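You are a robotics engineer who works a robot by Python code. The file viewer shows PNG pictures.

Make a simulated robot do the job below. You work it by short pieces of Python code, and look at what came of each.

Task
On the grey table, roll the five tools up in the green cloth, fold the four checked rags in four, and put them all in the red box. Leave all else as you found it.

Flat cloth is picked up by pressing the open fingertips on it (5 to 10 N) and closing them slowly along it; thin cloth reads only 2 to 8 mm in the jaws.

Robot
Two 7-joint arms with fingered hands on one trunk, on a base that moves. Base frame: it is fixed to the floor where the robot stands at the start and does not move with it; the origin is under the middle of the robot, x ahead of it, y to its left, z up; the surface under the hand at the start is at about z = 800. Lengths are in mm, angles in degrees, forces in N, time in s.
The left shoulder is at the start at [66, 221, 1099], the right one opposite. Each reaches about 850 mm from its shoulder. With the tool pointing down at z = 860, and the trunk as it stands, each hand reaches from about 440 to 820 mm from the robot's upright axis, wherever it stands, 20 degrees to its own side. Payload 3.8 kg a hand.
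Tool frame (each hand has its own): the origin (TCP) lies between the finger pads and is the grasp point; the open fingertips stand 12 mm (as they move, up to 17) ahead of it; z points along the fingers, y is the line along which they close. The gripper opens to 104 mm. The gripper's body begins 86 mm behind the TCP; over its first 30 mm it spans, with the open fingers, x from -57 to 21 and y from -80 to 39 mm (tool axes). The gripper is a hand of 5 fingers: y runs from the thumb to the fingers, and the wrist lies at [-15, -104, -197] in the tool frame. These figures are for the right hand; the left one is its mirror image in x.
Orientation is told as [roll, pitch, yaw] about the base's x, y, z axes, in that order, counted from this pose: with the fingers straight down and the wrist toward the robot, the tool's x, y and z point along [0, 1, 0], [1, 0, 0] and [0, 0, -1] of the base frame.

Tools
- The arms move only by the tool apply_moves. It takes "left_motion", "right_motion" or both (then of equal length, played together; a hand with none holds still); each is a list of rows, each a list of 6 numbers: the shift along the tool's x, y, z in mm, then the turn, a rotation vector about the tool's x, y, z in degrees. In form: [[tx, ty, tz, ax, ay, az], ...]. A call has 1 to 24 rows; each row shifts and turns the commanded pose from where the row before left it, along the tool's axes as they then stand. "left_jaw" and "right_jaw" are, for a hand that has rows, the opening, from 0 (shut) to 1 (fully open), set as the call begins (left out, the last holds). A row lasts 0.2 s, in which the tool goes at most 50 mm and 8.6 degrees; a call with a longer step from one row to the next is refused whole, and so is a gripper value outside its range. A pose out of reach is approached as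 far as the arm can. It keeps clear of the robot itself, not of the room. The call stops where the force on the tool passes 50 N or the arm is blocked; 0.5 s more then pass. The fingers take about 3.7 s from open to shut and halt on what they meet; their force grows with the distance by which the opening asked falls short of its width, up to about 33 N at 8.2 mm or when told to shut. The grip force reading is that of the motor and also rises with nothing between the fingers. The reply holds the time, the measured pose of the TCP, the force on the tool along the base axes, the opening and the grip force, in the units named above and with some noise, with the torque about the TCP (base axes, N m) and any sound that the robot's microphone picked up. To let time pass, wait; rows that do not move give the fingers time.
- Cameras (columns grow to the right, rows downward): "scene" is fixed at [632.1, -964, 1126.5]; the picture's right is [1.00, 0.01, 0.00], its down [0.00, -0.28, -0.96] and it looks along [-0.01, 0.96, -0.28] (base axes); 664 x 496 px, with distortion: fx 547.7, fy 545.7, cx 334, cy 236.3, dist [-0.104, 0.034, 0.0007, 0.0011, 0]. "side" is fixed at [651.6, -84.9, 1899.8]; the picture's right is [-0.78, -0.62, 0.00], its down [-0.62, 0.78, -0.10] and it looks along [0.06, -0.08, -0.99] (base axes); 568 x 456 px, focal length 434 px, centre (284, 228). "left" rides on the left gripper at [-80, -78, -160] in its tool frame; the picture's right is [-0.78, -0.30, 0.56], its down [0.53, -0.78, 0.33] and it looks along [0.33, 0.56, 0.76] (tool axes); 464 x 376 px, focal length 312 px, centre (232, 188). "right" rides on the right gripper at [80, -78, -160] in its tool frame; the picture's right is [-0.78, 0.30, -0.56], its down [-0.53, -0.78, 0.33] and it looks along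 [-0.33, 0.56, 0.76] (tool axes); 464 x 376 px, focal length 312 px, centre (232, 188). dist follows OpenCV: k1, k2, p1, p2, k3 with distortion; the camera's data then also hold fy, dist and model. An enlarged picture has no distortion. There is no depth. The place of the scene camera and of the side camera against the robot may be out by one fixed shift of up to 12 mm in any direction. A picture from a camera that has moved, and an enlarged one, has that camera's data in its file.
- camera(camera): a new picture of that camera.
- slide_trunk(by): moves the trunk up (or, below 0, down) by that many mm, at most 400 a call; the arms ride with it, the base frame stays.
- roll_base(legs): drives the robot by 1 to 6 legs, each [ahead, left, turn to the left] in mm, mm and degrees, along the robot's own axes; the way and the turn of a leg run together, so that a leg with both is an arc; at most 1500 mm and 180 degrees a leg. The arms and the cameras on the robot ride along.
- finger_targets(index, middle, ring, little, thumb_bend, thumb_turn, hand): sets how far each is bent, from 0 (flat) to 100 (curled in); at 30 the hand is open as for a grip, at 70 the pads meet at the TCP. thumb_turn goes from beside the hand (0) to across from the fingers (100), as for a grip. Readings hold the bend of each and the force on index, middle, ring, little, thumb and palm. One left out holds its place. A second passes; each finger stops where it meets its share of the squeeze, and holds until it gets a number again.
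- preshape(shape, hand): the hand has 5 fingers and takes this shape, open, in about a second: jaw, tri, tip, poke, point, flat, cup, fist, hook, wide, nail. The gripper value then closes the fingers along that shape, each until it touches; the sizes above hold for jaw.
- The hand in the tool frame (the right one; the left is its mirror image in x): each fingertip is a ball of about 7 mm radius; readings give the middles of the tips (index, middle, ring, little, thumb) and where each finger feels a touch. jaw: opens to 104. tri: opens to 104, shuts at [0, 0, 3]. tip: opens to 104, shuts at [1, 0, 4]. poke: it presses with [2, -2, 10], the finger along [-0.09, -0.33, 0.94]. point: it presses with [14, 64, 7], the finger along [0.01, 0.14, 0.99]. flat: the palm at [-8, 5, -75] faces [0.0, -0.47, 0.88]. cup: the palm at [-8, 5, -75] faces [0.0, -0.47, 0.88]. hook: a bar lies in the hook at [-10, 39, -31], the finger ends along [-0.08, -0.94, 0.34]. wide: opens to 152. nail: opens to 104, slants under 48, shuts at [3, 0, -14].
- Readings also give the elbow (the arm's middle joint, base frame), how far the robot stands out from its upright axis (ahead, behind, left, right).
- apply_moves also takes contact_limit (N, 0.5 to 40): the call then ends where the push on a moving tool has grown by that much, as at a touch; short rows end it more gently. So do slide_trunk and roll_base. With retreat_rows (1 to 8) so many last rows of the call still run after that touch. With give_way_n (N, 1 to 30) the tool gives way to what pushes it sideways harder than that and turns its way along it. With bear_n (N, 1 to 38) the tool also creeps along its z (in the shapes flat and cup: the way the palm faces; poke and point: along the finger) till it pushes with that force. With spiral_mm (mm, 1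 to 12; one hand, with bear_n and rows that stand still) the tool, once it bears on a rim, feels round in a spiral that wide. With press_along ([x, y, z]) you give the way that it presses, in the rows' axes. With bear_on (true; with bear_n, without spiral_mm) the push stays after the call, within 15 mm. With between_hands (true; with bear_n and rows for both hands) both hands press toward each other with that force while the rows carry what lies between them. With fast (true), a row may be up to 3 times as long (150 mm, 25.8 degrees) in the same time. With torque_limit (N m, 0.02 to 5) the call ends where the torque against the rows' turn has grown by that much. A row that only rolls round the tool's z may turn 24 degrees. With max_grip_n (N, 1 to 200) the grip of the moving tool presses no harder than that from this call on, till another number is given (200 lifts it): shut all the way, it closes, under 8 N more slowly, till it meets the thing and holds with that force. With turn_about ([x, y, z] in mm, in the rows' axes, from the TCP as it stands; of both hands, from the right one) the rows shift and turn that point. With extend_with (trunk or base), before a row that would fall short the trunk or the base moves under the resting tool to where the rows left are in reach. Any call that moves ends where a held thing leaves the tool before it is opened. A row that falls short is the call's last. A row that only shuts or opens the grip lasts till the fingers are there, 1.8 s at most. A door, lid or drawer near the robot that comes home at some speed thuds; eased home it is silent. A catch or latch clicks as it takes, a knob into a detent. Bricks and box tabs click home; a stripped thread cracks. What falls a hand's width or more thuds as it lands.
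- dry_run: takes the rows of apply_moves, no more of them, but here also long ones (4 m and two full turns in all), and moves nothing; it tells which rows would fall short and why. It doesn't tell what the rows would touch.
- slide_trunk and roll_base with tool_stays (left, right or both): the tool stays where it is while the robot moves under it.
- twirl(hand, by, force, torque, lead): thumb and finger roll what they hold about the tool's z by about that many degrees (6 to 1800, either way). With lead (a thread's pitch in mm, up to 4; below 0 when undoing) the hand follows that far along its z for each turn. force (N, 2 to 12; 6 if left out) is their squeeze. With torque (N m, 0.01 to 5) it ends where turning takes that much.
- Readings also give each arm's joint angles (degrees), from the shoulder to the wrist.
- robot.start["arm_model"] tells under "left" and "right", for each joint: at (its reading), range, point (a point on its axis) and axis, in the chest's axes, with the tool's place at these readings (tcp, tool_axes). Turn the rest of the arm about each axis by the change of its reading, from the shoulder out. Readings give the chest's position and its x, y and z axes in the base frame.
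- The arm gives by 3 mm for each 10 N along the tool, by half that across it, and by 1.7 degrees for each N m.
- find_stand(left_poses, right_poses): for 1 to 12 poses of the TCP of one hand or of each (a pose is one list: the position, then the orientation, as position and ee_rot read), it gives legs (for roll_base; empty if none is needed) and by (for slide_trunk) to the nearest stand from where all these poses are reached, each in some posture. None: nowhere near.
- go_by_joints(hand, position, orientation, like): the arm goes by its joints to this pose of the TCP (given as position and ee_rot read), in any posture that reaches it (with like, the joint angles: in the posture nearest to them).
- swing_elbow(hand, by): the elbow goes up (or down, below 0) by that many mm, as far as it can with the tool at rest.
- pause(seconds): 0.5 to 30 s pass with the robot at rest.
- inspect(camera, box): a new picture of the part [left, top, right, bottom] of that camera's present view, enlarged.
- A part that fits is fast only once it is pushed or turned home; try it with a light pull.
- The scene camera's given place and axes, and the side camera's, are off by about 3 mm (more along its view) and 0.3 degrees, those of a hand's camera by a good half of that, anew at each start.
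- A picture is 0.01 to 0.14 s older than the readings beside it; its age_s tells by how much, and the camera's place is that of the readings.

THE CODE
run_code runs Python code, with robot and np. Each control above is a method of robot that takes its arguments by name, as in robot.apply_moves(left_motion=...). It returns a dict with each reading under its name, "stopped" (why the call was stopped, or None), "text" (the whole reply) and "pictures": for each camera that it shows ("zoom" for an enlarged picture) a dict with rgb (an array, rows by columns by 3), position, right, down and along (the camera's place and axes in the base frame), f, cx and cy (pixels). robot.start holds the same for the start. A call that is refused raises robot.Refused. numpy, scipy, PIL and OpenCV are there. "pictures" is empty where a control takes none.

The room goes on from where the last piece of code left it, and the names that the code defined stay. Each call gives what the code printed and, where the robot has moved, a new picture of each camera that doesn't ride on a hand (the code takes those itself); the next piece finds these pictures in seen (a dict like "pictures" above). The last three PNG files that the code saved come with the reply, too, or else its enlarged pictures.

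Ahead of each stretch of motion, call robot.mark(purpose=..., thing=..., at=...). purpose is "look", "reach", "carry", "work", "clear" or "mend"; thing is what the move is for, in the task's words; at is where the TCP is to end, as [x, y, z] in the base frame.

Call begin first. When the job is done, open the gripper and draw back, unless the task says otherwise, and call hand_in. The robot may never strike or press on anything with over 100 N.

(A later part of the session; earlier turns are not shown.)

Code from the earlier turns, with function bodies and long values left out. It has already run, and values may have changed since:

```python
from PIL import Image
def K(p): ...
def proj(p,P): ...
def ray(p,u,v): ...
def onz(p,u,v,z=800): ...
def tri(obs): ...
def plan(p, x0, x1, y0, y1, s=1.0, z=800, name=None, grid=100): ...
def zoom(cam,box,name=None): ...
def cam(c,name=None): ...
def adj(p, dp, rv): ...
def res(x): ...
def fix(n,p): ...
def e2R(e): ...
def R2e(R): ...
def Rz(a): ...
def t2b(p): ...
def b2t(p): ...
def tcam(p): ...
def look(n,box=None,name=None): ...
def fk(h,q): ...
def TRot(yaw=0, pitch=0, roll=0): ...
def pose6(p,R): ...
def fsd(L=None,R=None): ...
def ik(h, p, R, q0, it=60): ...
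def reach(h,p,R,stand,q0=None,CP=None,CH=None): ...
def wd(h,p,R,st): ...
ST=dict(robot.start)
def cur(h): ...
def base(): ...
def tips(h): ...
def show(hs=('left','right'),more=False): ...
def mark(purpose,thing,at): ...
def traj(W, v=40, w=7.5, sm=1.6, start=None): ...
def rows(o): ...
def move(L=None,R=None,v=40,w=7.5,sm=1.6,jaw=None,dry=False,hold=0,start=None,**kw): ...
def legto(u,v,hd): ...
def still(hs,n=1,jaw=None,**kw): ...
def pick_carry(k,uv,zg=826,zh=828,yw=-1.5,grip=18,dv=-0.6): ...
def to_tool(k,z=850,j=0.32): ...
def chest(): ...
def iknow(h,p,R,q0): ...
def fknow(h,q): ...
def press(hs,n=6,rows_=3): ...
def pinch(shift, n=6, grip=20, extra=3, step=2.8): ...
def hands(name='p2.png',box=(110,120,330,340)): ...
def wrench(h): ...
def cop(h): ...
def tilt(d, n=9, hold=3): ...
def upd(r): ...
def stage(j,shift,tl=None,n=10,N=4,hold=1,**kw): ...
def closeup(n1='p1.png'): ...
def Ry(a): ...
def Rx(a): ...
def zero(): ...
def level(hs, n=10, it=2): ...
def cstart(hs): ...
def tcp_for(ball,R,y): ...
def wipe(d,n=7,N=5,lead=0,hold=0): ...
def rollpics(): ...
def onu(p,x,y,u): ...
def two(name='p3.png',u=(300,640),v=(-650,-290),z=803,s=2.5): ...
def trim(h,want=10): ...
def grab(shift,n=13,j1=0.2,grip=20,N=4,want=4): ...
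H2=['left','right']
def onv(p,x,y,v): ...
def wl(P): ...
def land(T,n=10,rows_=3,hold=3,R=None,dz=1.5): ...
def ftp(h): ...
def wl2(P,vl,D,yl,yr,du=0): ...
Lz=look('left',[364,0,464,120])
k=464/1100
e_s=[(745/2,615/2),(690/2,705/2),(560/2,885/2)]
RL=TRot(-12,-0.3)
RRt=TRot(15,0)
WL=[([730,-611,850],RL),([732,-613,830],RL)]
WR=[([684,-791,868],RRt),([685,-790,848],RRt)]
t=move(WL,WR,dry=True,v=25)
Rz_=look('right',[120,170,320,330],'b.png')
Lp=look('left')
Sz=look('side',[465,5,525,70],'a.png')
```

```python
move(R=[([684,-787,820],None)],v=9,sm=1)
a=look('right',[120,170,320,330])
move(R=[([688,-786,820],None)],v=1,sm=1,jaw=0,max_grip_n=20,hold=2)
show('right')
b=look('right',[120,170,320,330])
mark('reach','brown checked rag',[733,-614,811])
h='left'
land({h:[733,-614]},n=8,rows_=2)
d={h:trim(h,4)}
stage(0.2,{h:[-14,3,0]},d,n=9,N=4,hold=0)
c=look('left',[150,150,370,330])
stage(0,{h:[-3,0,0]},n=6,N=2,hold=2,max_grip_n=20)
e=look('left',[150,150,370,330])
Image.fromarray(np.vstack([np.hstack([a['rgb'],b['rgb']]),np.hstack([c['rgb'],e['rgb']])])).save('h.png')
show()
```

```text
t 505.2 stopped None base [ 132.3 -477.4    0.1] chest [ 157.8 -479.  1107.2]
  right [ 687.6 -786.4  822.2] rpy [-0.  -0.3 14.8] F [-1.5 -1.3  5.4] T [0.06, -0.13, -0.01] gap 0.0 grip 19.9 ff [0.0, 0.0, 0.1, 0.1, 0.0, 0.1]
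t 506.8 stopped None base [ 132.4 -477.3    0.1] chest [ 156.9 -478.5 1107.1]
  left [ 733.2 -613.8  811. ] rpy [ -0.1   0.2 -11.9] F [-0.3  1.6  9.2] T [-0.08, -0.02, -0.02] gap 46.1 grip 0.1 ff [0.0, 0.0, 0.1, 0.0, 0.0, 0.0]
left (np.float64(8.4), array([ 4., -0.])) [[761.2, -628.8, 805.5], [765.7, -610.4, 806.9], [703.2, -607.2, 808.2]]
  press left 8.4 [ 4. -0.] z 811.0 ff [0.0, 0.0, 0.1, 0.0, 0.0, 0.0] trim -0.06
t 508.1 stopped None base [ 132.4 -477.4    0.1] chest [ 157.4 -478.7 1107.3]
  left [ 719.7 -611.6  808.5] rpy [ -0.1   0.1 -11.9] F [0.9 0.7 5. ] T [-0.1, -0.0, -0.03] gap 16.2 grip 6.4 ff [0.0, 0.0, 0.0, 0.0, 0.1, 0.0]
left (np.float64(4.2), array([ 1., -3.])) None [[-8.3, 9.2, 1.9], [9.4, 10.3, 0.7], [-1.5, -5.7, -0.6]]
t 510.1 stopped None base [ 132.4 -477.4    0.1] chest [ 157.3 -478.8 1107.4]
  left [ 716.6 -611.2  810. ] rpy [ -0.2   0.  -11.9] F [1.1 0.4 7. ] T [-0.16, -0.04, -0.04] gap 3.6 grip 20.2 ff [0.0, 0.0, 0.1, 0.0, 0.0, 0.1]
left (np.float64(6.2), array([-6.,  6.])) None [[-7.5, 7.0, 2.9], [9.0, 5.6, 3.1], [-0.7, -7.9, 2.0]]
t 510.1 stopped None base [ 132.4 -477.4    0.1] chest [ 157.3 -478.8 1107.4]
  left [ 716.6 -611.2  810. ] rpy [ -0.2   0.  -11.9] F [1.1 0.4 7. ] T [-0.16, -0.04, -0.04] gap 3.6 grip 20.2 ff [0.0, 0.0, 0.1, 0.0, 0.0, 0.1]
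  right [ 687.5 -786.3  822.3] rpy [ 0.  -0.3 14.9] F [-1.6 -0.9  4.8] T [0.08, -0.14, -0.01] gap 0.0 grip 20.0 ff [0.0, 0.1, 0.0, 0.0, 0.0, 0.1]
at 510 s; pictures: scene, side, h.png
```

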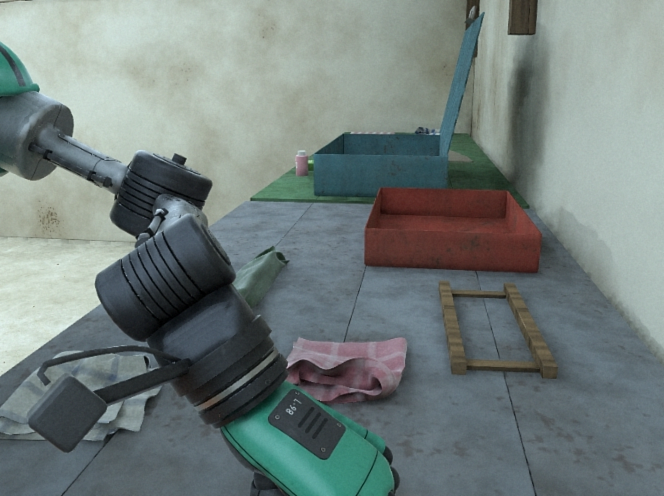

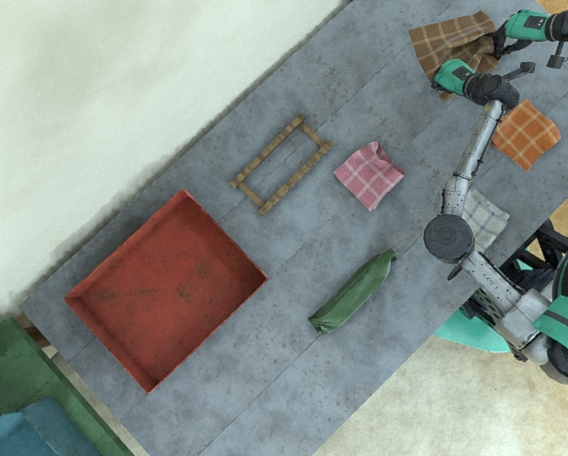

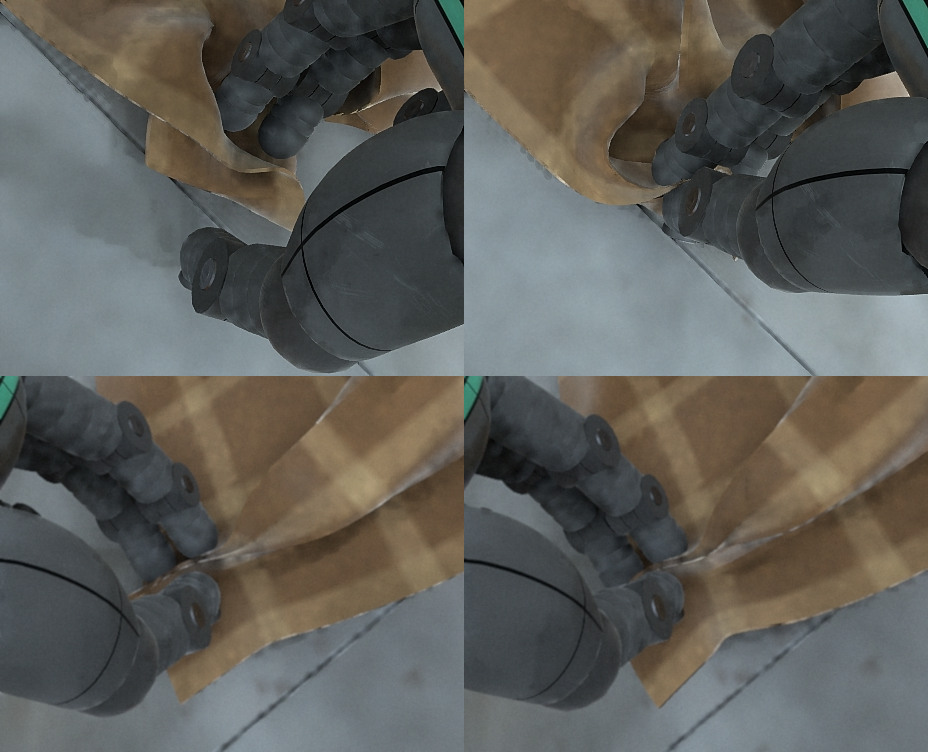

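```python
pl,Rl=cur('left');pr,Rr=cur('right')
mark('work','brown checked rag',pl+[0,0,40])
move([(pl+[0,0,42],None)],[(pr+[0,0,36],None)],v=11,start=cstart(H2))
show()
c=look('left',[170,100,420,320]);d=look('right',[70,120,320,340])
Image.fromarray(np.hstack([c['rgb'],d['rgb']])).resize((1856,752),Image.LANCZOS).save('h.png')
Sz=look('side',[440,0,530,80],'a.png')
```

```text
t 511.7 stopped None base [ 132.4 -477.4    0.1] chest [ 158.5 -478.9 1107.2]
  left [ 716.2 -611.3  851.7] rpy [  0.    0.4 -11.9] F [-0.2  0.5  0.2] T [-0.07, -0.01, -0.02] gap 1.6 grip 20.1 ff [0.0, 0.0, 0.1, 0.0, 0.1, 0.1]
  right [ 688.1 -785.9  859.5] rpy [-0.  -0.1 14.9] F [-0.7  0.2 -0.4] T [-0.0, -0.11, -0.03] gap 0.0 grip 20.1 ff [0.1, 0.1, 0.0, 0.0, 0.1, 0.1]
at 512 s; pictures: scene, side, h.png, a.png
```

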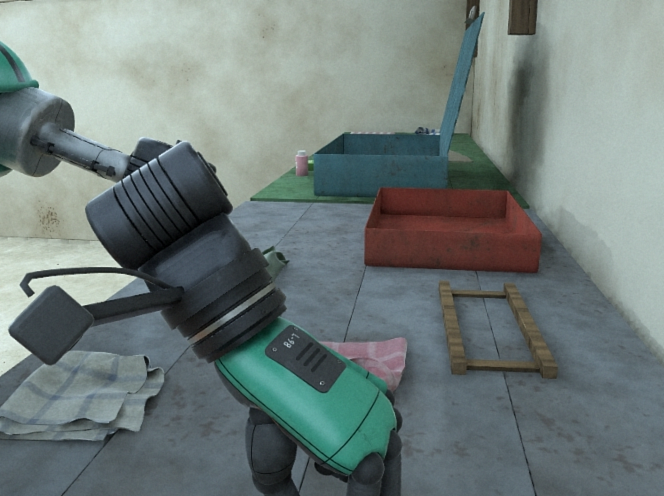

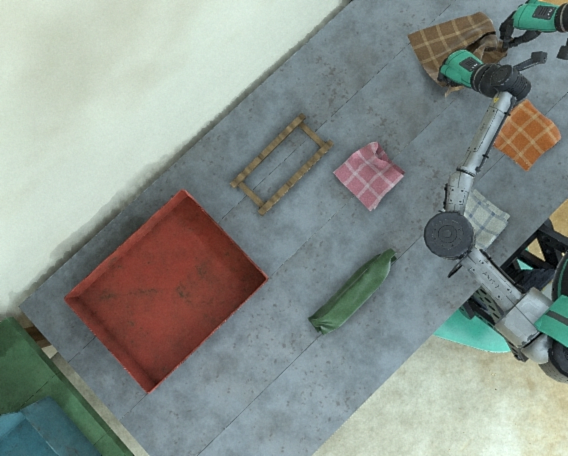

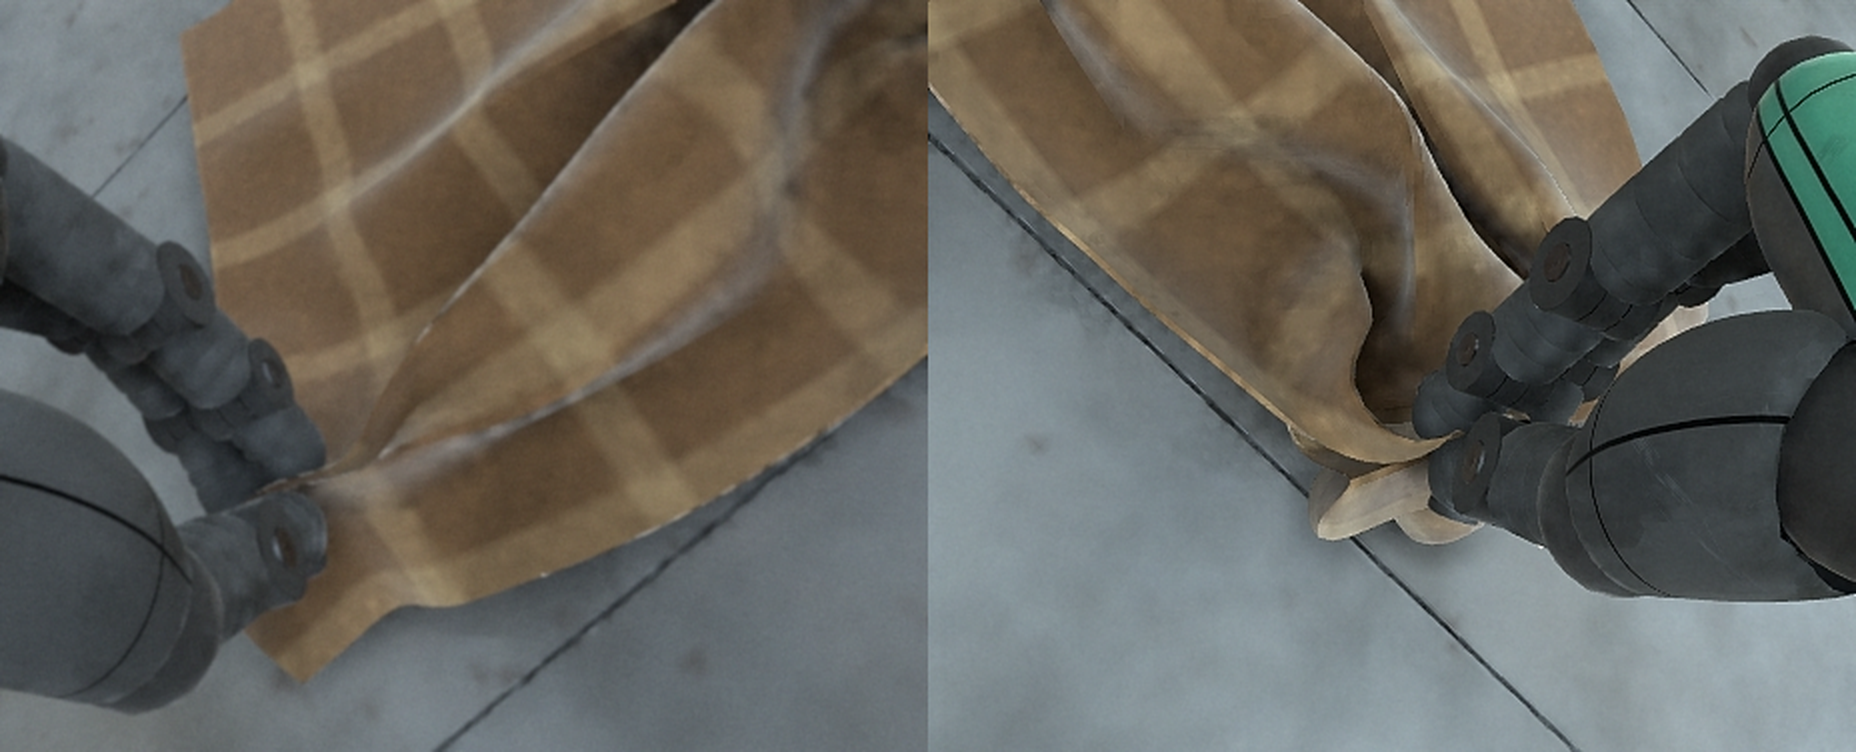

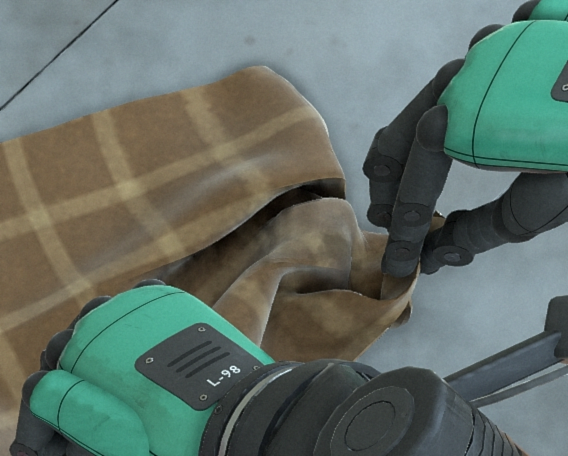

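```python
WL=[([715,-560,950],TRot(-10,0)),([770,-470,1058],TRot(-7,8)),([880,-450,1062],TRot(-6,18))]
WR=[([700,-740,972],TRot(12,0)),([768,-652,1088],TRot(8,8)),([880,-634,1092],TRot(7,18))]
t=move(WL,WR,dry=True,v=24)
if 'every row' in t:
    mark('work','brown checked rag',WL[-1][0])
    move(WL,WR,v=[20,24,22],sm=2.5,hold=2)
show()
c=look('scene',None,'c.png')
Lp=look('left');Rp=look('right')
Image.fromarray(np.hstack([Lp['rgb'],Rp['rgb']])).resize((1856,752),Image.LANCZOS).save('h.png')
Sz=look('side',[320,0,460,120],'a.png')
```

```text
18 rows: ['every row is in reach']
t 516.5 stopped None base [ 132.4 -477.3    0.1] chest [ 158.7 -479.  1106. ]
  left [ 879.6 -449.9 1062.8] rpy [  0.1 -18.   -6.1] F [-0.9  1.   0.9] T [-0.08, 0.01, -0.06] gap 1.6 grip 19.7 ff [0.0, 0.0, 0.0, 0.0, 0.1, 0.1]
  right [ 880.1 -633.8 1092.3] rpy [ -0.3 -18.    7.2] F [-1.   0.3 -0.5] T [-0.03, -0.14, -0.04] gap 0.0 grip 20.5 ff [0.0, 0.1, 0.0, 0.1, 0.1, 0.0]
at 518 s; pictures: scene, side, c.png, h.png, a.png
```

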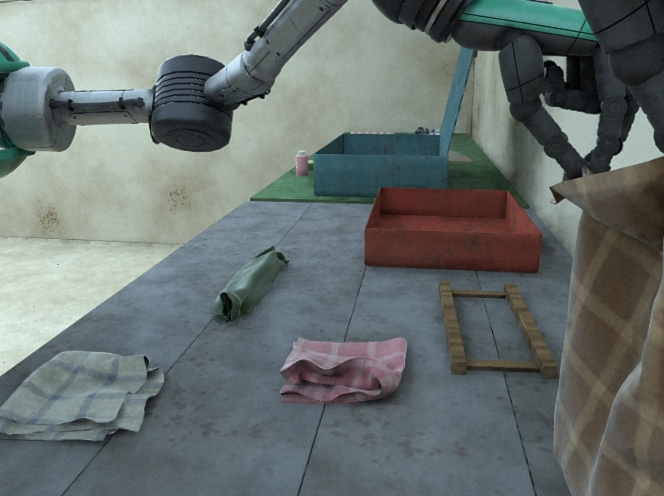

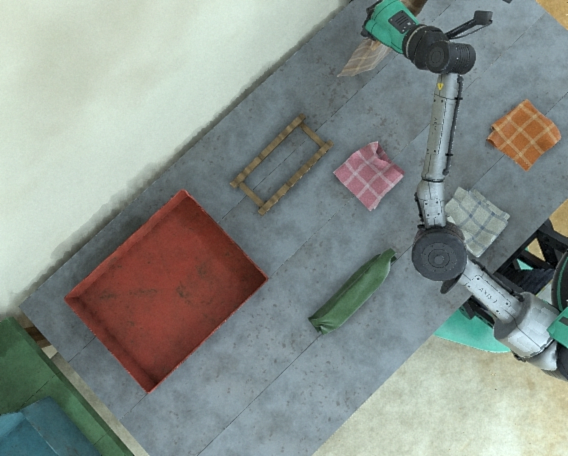

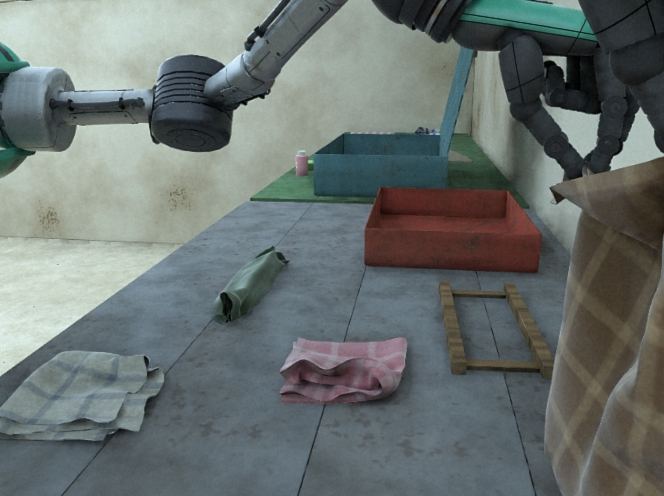

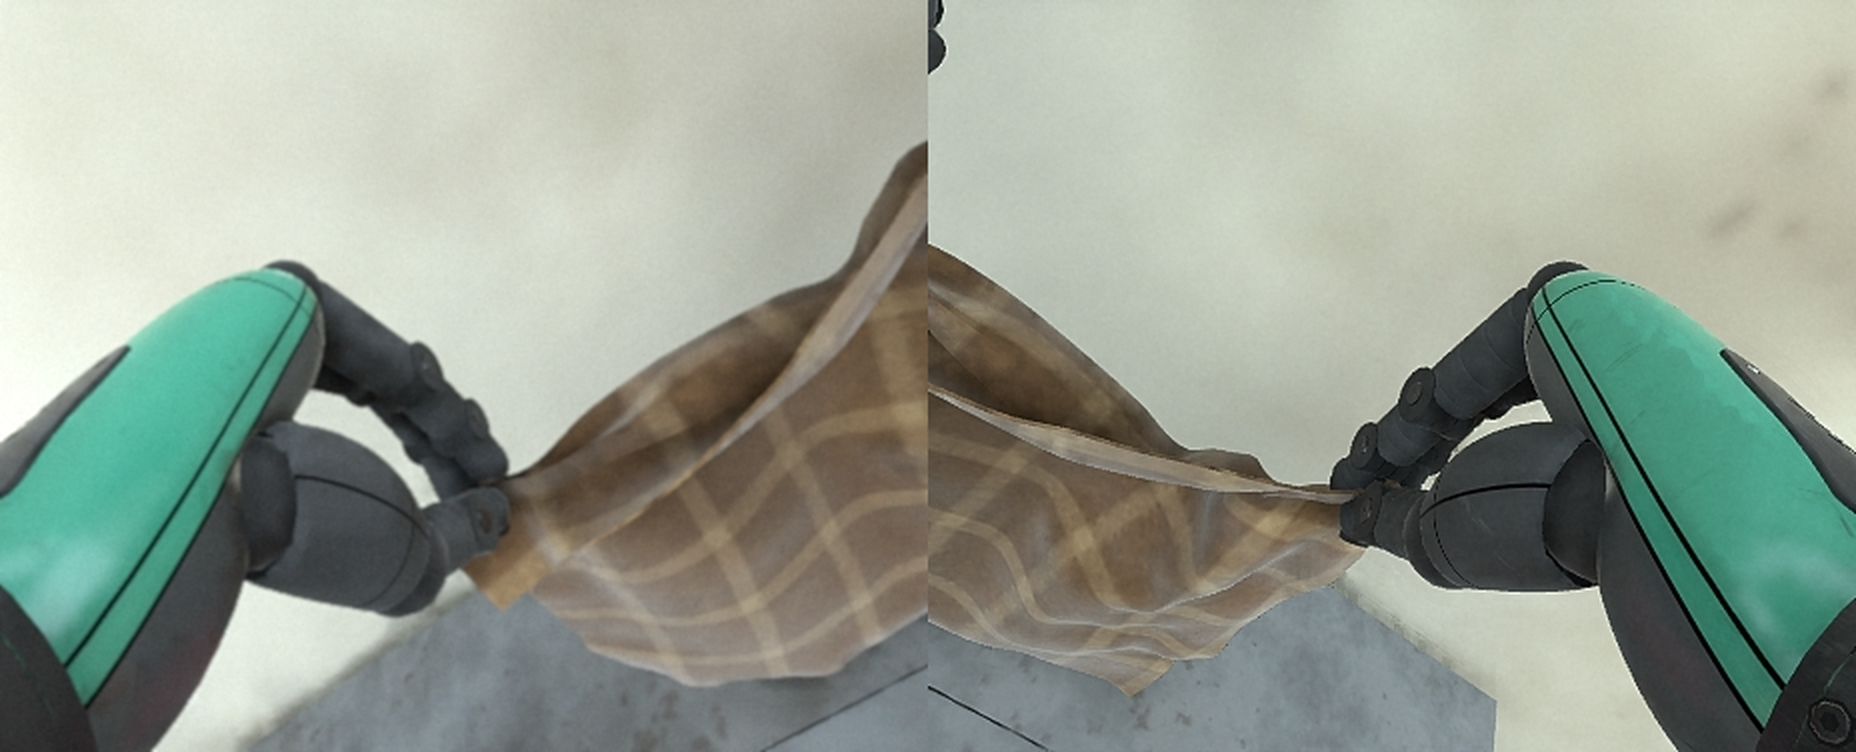

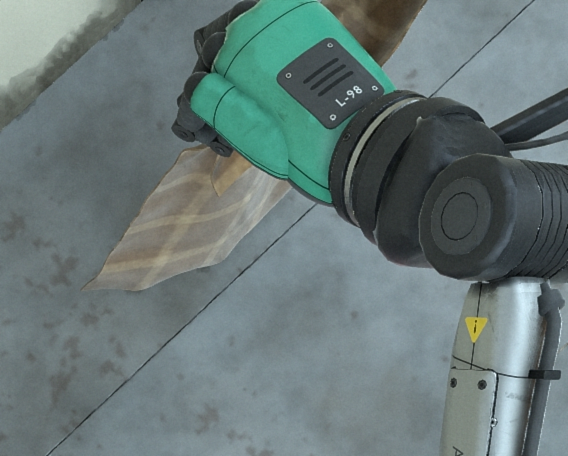

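```python
WL=[([878,-446,1050],TRot(-6,18)),([850,-446,1022],TRot(-6,16)),([690,-446,885],TRot(-6,6)),([640,-446,832],TRot(-6,1)),([632,-446,816],TRot(-6,0))]
WR=[([876,-648,1078],TRot(7,18)),([842,-648,1044],TRot(7,16)),([668,-648,895],TRot(7,6)),([614,-648,838],TRot(7,1)),([606,-648,824],TRot(7,0))]
t=move(WL,WR,dry=True,v=24)
if 'every row' in t:
    mark('work','brown checked rag',WL[-1][0])
    move(WL[:1],WR[:1],v=8,sm=1)
    show()
    Lp=look('left');Rp=look('right')
    Image.fromarray(np.hstack([Lp['rgb'],Rp['rgb']])).resize((1856,752),Image.LANCZOS).save('h.png')
    if abs(b2t(ST['left_contact_force'])[1]-1.0)<3 and not ST['stopped']:
        move(WL[1:],WR[1:],v=[20,24,18,10],sm=2)
show()
p=look('side',[360,10,520,170]); plan(p,560,920,-740,-370,2.3,z=804,name='a.png',grid=20)
c=look('scene',[200,340,600,496],'c.png')
```

```text
18 rows: ['every row is in reach']
t 519.3 stopped None base [ 132.4 -477.4    0.1] chest [ 158.9 -479.  1106. ]
  left [ 878.  -446.3 1049.6] rpy [  0.1 -18.   -6.1] F [-1.   0.4  1. ] T [-0.07, 0.01, -0.05] gap 1.6 grip 20.0 ff [0.0, 0.0, 0.1, 0.1, 0.0, 0.0]
  right [ 875.5 -648.2 1077.3] rpy [  0.2 -18.    7. ] F [-0.7  0.4 -0.4] T [-0.01, -0.07, -0.01] gap 0.0 grip 20.3 ff [0.0, 0.0, 0.0, 0.1, 0.1, 0.0]
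t 524.7 stopped None base [ 132.4 -477.3    0.1] chest [ 158.  -478.9 1107.8]
  left [ 632.9 -446.9  816. ] rpy [-0.1 -0.3 -5.8] F [-0.4  0.6  0.6] T [-0.09, -0.0, -0.04] gap 1.6 grip 20.0 ff [0.0, 0.1, 0.0, 0.0, 0.0, 0.0]
  right [ 606.1 -647.3  823.5] rpy [0.1 0.1 6.7] F [-0.4  0.2 -0.4] T [0.02, -0.09, -0.01] gap 0.0 grip 19.9 ff [0.0, 0.1, 0.0, 0.1, 0.0, 0.1]
at 525 s; pictures: scene, side, h.png, a.png, c.png
```

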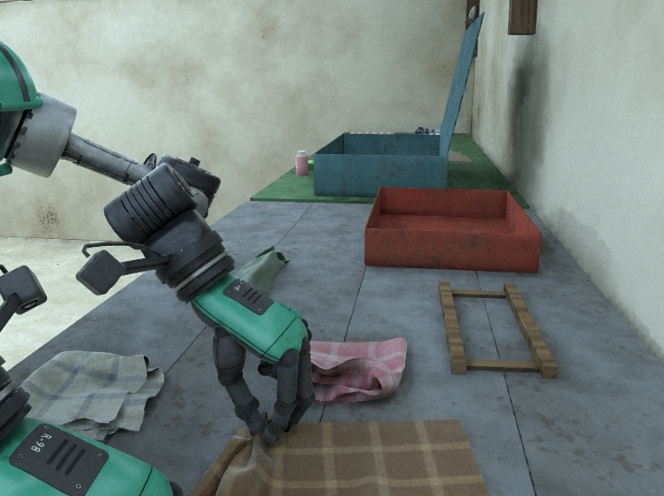

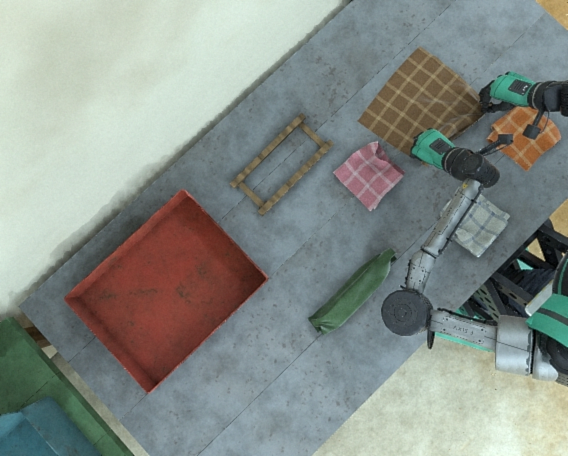

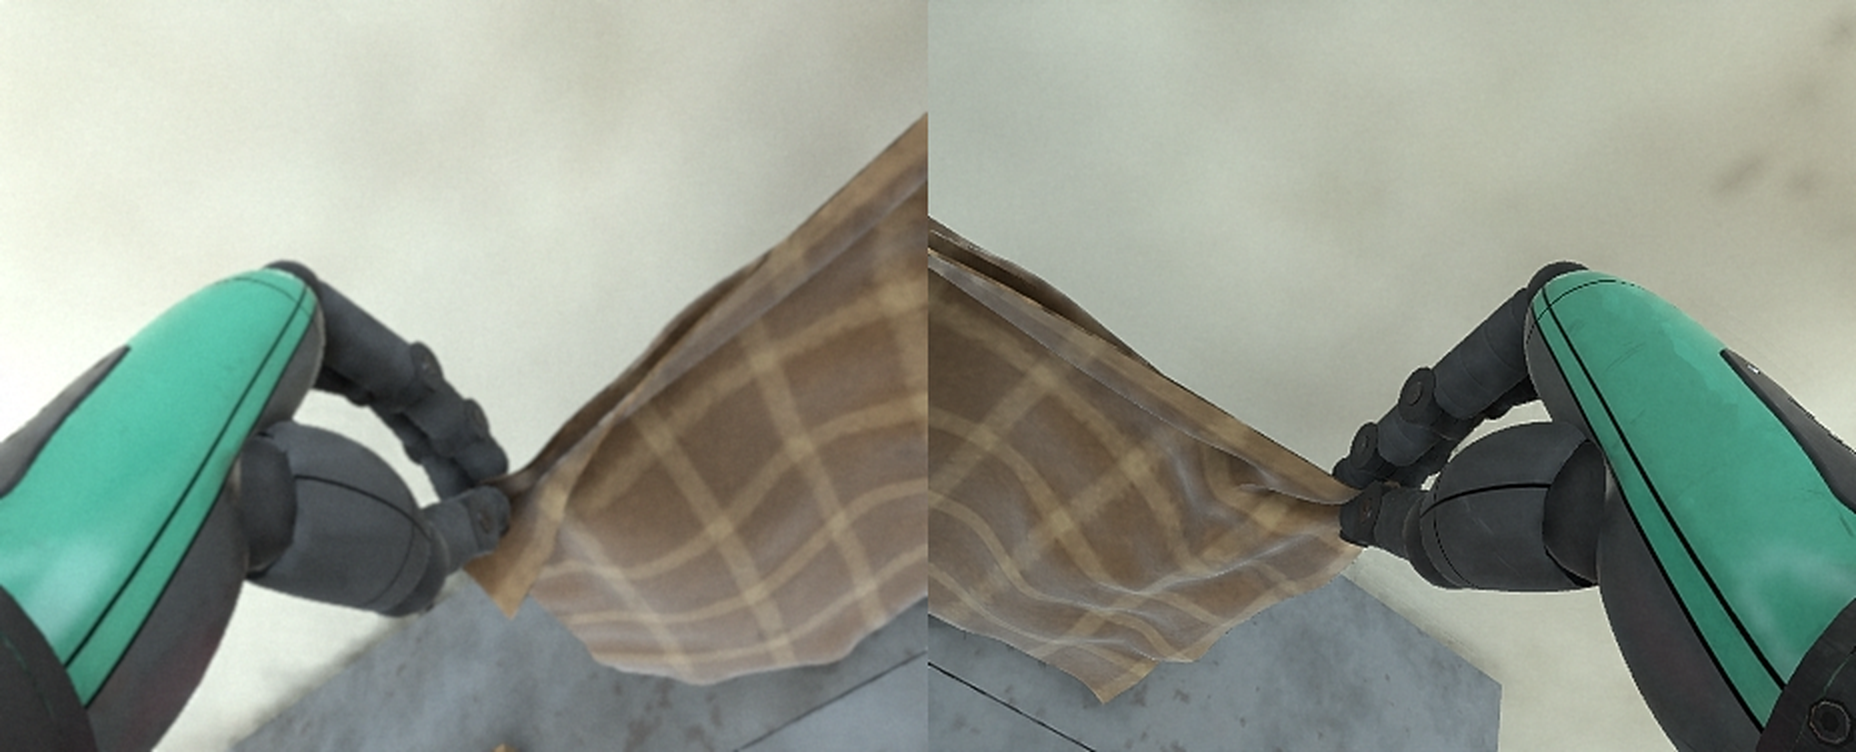

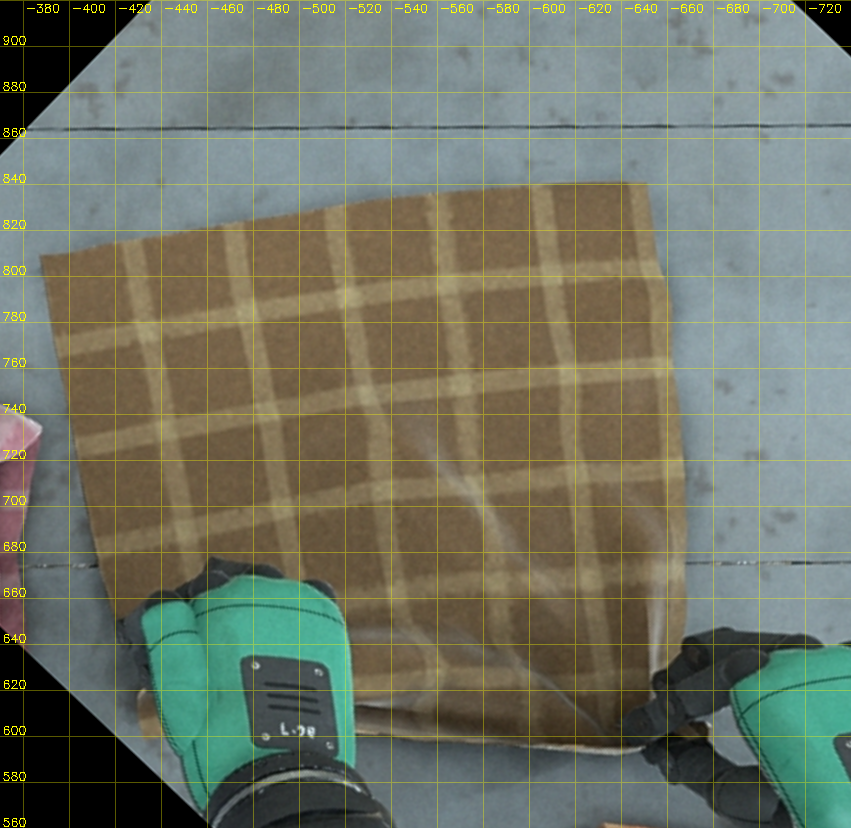

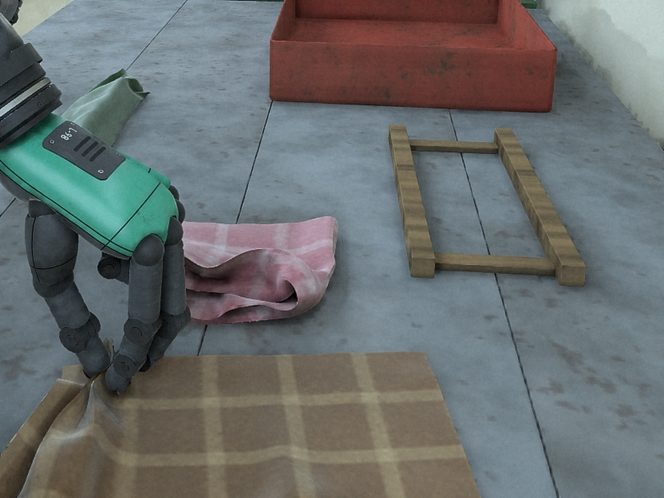

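```python
pl,Rl=cur('left');pr,Rr=cur('right')
mark('clear','brown checked rag',[628,-446,850])
move([(pl+[-8,0,-2],None)],[(pr+[-4,0,-2],None)],v=2,sm=1,jaw={'left':0.3,'right':0.22})
RL=TRot(3,-0.4); RRt=TRot(13,-0.1)
pL=np.array([682,-446,832.]); pR=np.array([709,-640,836.])
WL=[(pl+[-6,0,36],None),(pL+[-8,0,16],RL),(pL,RL)]; WR=[(pr+[-2,0,36],None),(pR+[-10,0,18],RRt),(pR,RRt)]
t=move(WL,WR,dry=True,v=22)
if 'every row' in t:
    mark('reach','brown checked rag',pL)
    move(WL,WR,v=[15,24,12],jaw=0.43)
zero();show()
two('p3.png',u=(580,860),v=(-700,-380))
c=look('scene',[180,380,520,496],'c.png')
```

```text
9 rows: ['every row is in reach']
t 528.6 stopped None base [ 132.4 -477.3    0.1] chest [ 158.8 -479.1 1106.9]
  left [ 682.5 -446.3  831.5] rpy [0.1 0.7 2.9] F [-0.5  0.7  0.8] T [-0.09, -0.01, -0.04] gap 44.2 grip 0.0 ff [0.0, 0.1, 0.1, 0.1, 0.1, 0.0]
  right [ 709.3 -640.6  836.5] rpy [ 0.1  0.2 13.1] F [-0.9 -0.2 -0.4] T [0.04, -0.14, -0.02] gap 44.3 grip 0.0 ff [0.1, 0.0, 0.0, 0.1, 0.0, 0.0]
at 529 s; pictures: scene, side, p3.png, c.png
```

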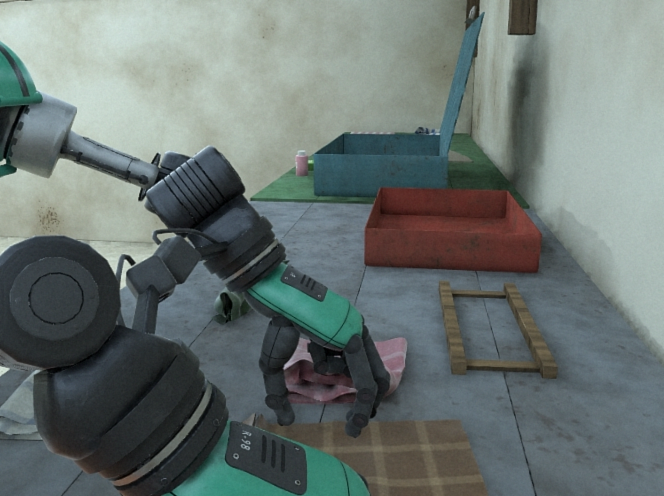

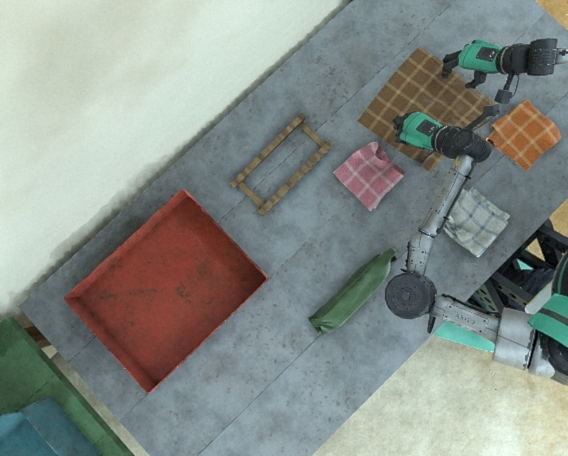

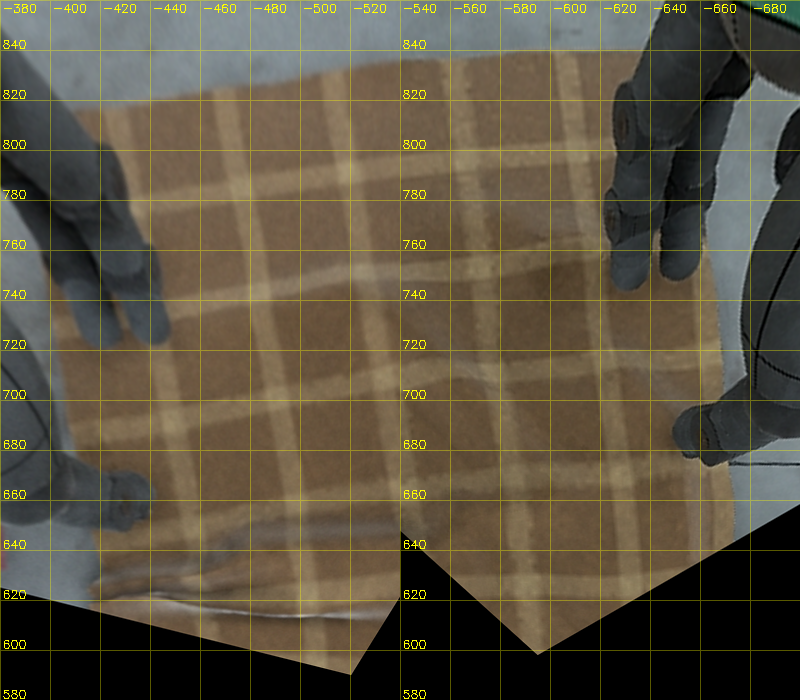

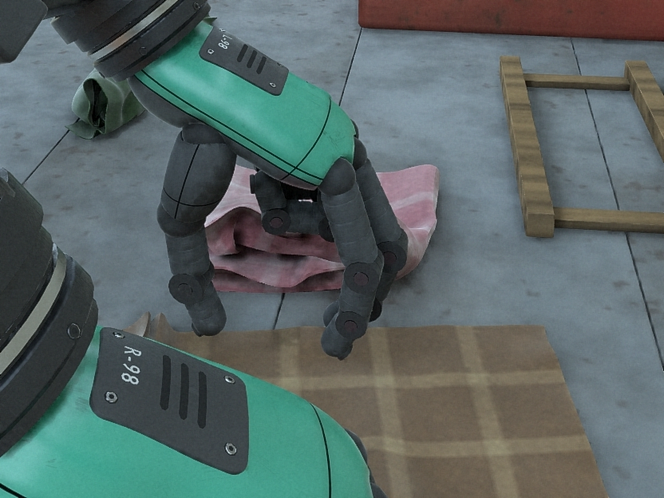

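```python
land({'left':[685,-446],'right':[710,-640]},n=8,rows_=2)
mark('work','brown checked rag',[670,-448,811])
d={h:trim(h,4) for h in H2}
stage(0.2,{h:[-14,-2,0] for h in H2},d,n=9,N=4,hold=0)
closeup('p1.png')
two('p3.png',u=(580,860),v=(-700,-380))
```

```text
t 530.1 stopped None base [ 132.4 -477.3    0.1] chest [ 156.7 -478.6 1107. ]
  left [ 684.8 -446.   810.3] rpy [-0.1  0.   2.9] F [ 0.6  1.1 10.3] T [-0.08, -0.18, -0.01] gap 44.9 grip 0.1 ff [0.0, 0.0, 0.0, 0.1, 0.0, 0.1]
  right [ 709.4 -638.6  815.3] rpy [ 0.1 -0.3 13.1] F [-0.  -0.4  9.9] T [-0.09, 0.05, -0.06] gap 43.7 grip 0.1 ff [0.0, 0.0, 0.1, 0.0, 0.1, 0.0]
left (np.float64(9.5), array([-0., 18.])) [[715.0, -453.6, 805.9], [713.6, -436.6, 806.2], [654.6, -447.5, 807.6]]
right (np.float64(10.3), array([ -8., -20.])) [[735.7, -623.3, 812.1], [740.1, -640.9, 811.0], [680.4, -646.3, 812.2]]
  press left 9.5 [-0. 18.] z 810.3 ff [0.0, 0.0, 0.0, 0.1, 0.0, 0.1] trim 0.23
  press right 10.3 [ -8. -20.] z 815.3 ff [0.0, 0.0, 0.1, 0.0, 0.1, 0.0] trim -0.42
t 531.5 stopped None base [ 132.4 -477.4    0.1] chest [ 157.5 -478.7 1107. ]
  left [ 671.7 -448.7  809. ] rpy [-0.4 -0.2  3. ] F [1.6 1.3 7.3] T [-0.17, -0.03, -0.04] gap 13.7 grip 4.4 ff [0.0, 0.0, 0.0, 0.0, 0.0, 0.1]
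  right [ 697.5 -640.4  813.5] rpy [ 0.2 -0.5 13.1] F [1.  0.3 6.9] T [0.03, -0.23, -0.06] gap 14.8 grip 5.2 ff [0.0, 0.0, 0.1, 0.0, 0.0, 0.0]
left (np.float64(6.5), array([-12.,   3.])) None [[-8.5, 11.0, 2.4], [8.7, 10.6, 2.3], [-1.7, -5.3, 0.4]]
right (np.float64(7.3), array([-4., 12.])) None [[8.3, 12.3, 1.8], [-10.2, 11.1, 1.7], [1.9, -2.3, -0.6]]
at 532 s; pictures: scene, side, p1.png, p3.png
```

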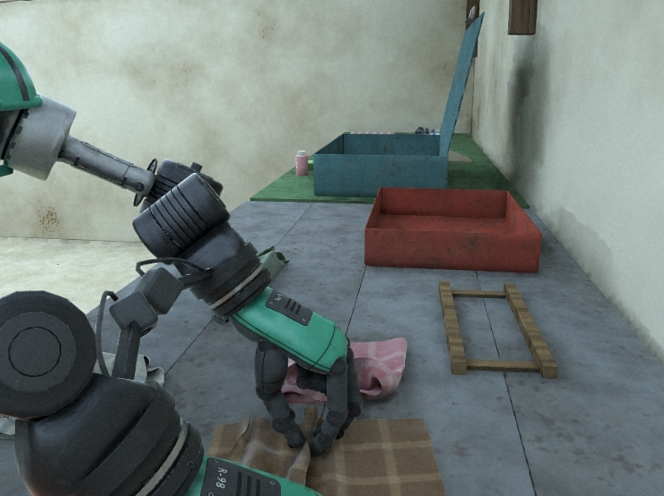

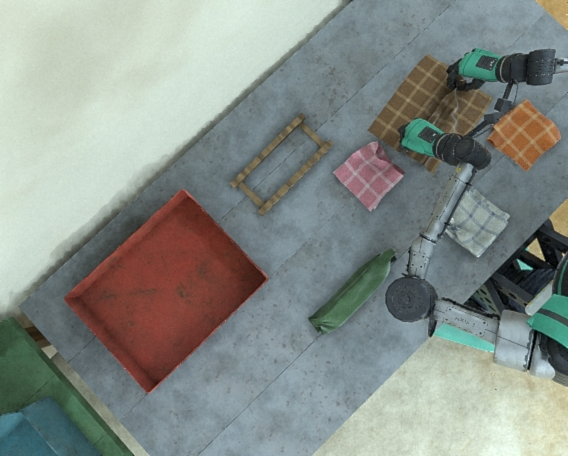

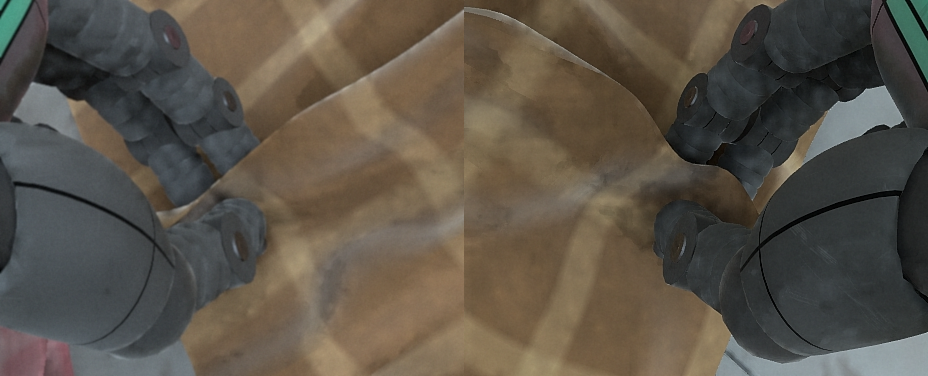

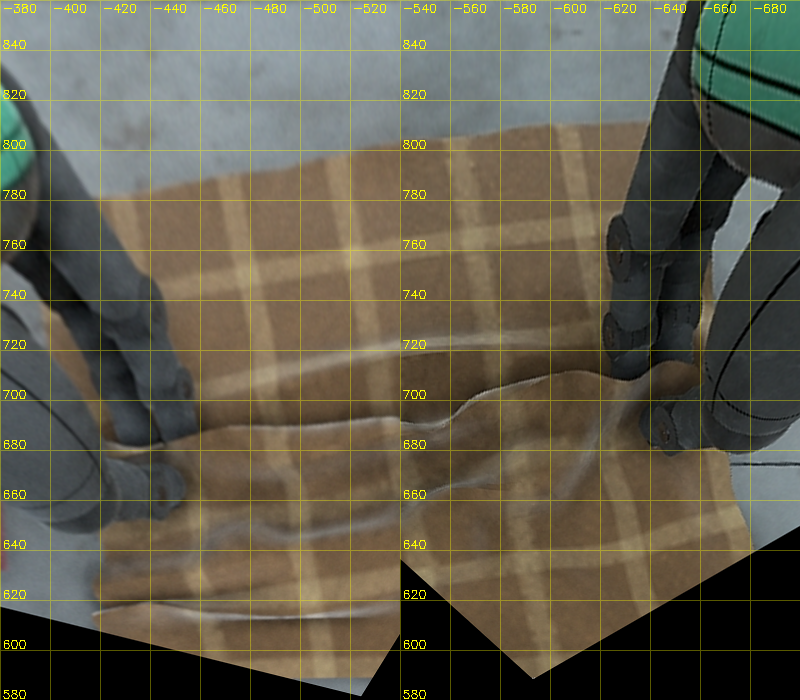

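```python
show(H2)
```

```text
t 531.5 stopped None base [ 132.4 -477.4    0.1] chest [ 157.5 -478.7 1107. ]
  left [ 671.7 -448.7  809. ] rpy [-0.4 -0.2  3. ] F [1.6 1.3 7.3] T [-0.17, -0.03, -0.04] gap 13.7 grip 4.4 ff [0.0, 0.0, 0.0, 0.0, 0.0, 0.1]
  right [ 697.5 -640.4  813.5] rpy [ 0.2 -0.5 13.1] F [1.  0.3 6.9] T [0.03, -0.23, -0.06] gap 14.8 grip 5.2 ff [0.0, 0.0, 0.1, 0.0, 0.0, 0.0]
at 532 s; pictures: none, as the robot has not moved
```

```python
mark('reach','brown checked rag',[672,-449,809])
stage(0,{h:[-3,0,0] for h in H2},n=6,N=2,hold=2,max_grip_n=20)
closeup('p1.png')
```

```text
t 533.4 stopped None base [ 132.3 -477.3    0.1] chest [ 157.4 -478.8 1106.9]
  left [ 668.1 -448.   809.4] rpy [-0.3 -0.   3. ] F [0.5 1.9 6.1] T [-0.15, 0.01, -0.05] gap 5.5 grip 20.4 ff [0.3, 0.1, 0.0, 0.0, 0.0, 0.0]
  right [ 693.9 -640.6  813.8] rpy [ 0.1 -0.3 13.1] F [ 0.6 -0.5  6.1] T [0.04, -0.11, -0.03] gap 8.1 grip 19.5 ff [0.0, 0.0, 0.0, 0.1, 0.1, 0.1]
left (np.float64(5.3), array([-12.,  -5.])) None [[-11.0, 6.9, 3.1], [9.2, 7.2, 2.0], [-1.0, -4.7, 0.6]]
right (np.float64(6.5), array([ 0., -5.])) None [[8.3, 9.5, 2.1], [-7.9, 8.3, 2.8], [1.2, -3.9, 0.0]]
at 533 s; pictures: scene, side, p1.png
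```

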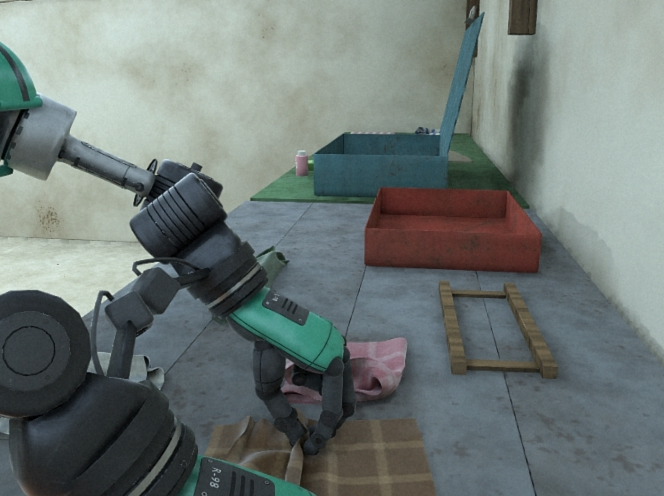

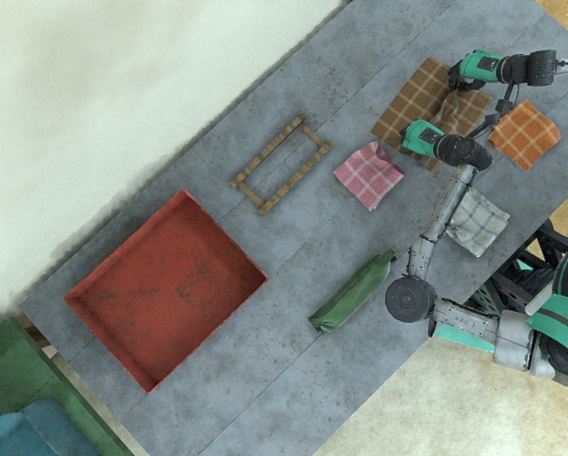

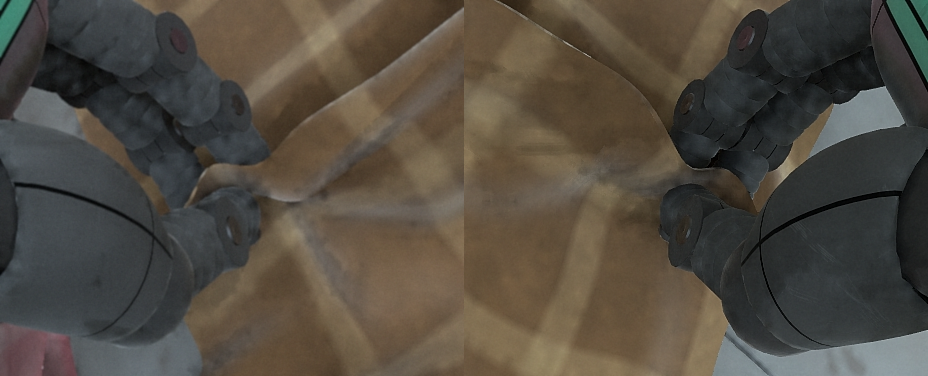

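```python
mark('work','brown checked rag',[610,-452,962])
st=cstart(H2)
r=move(L=[([666,-448,830],None),([655,-448,865],TRot(2,0))],R=[([691,-640.6,834],None),([675,-642,869],TRot(10,0))],v=18,start=st)
show(H2)
closeup('p1.png')
```

```text
t 534.8 stopped None base [ 132.4 -477.3    0.1] chest [ 158.7 -479.1 1106.8]
  left [ 654.6 -448.8  865.5] rpy [0.3 0.3 2. ] F [-0.5  0.5  0.5] T [-0.08, -0.02, -0.04] gap 3.9 grip 19.8 ff [0.0, 0.0, 0.0, 0.0, 0.0, 0.0]
  right [ 675.1 -642.9  869.9] rpy [-0.1  0.8 10.2] F [-0.7  0.1 -0.3] T [-0.01, -0.09, -0.03] gap 3.6 grip 19.3 ff [0.1, 0.1, 0.0, 0.1, 0.0, 0.0]
at 535 s; pictures: scene, side, p1.png
```

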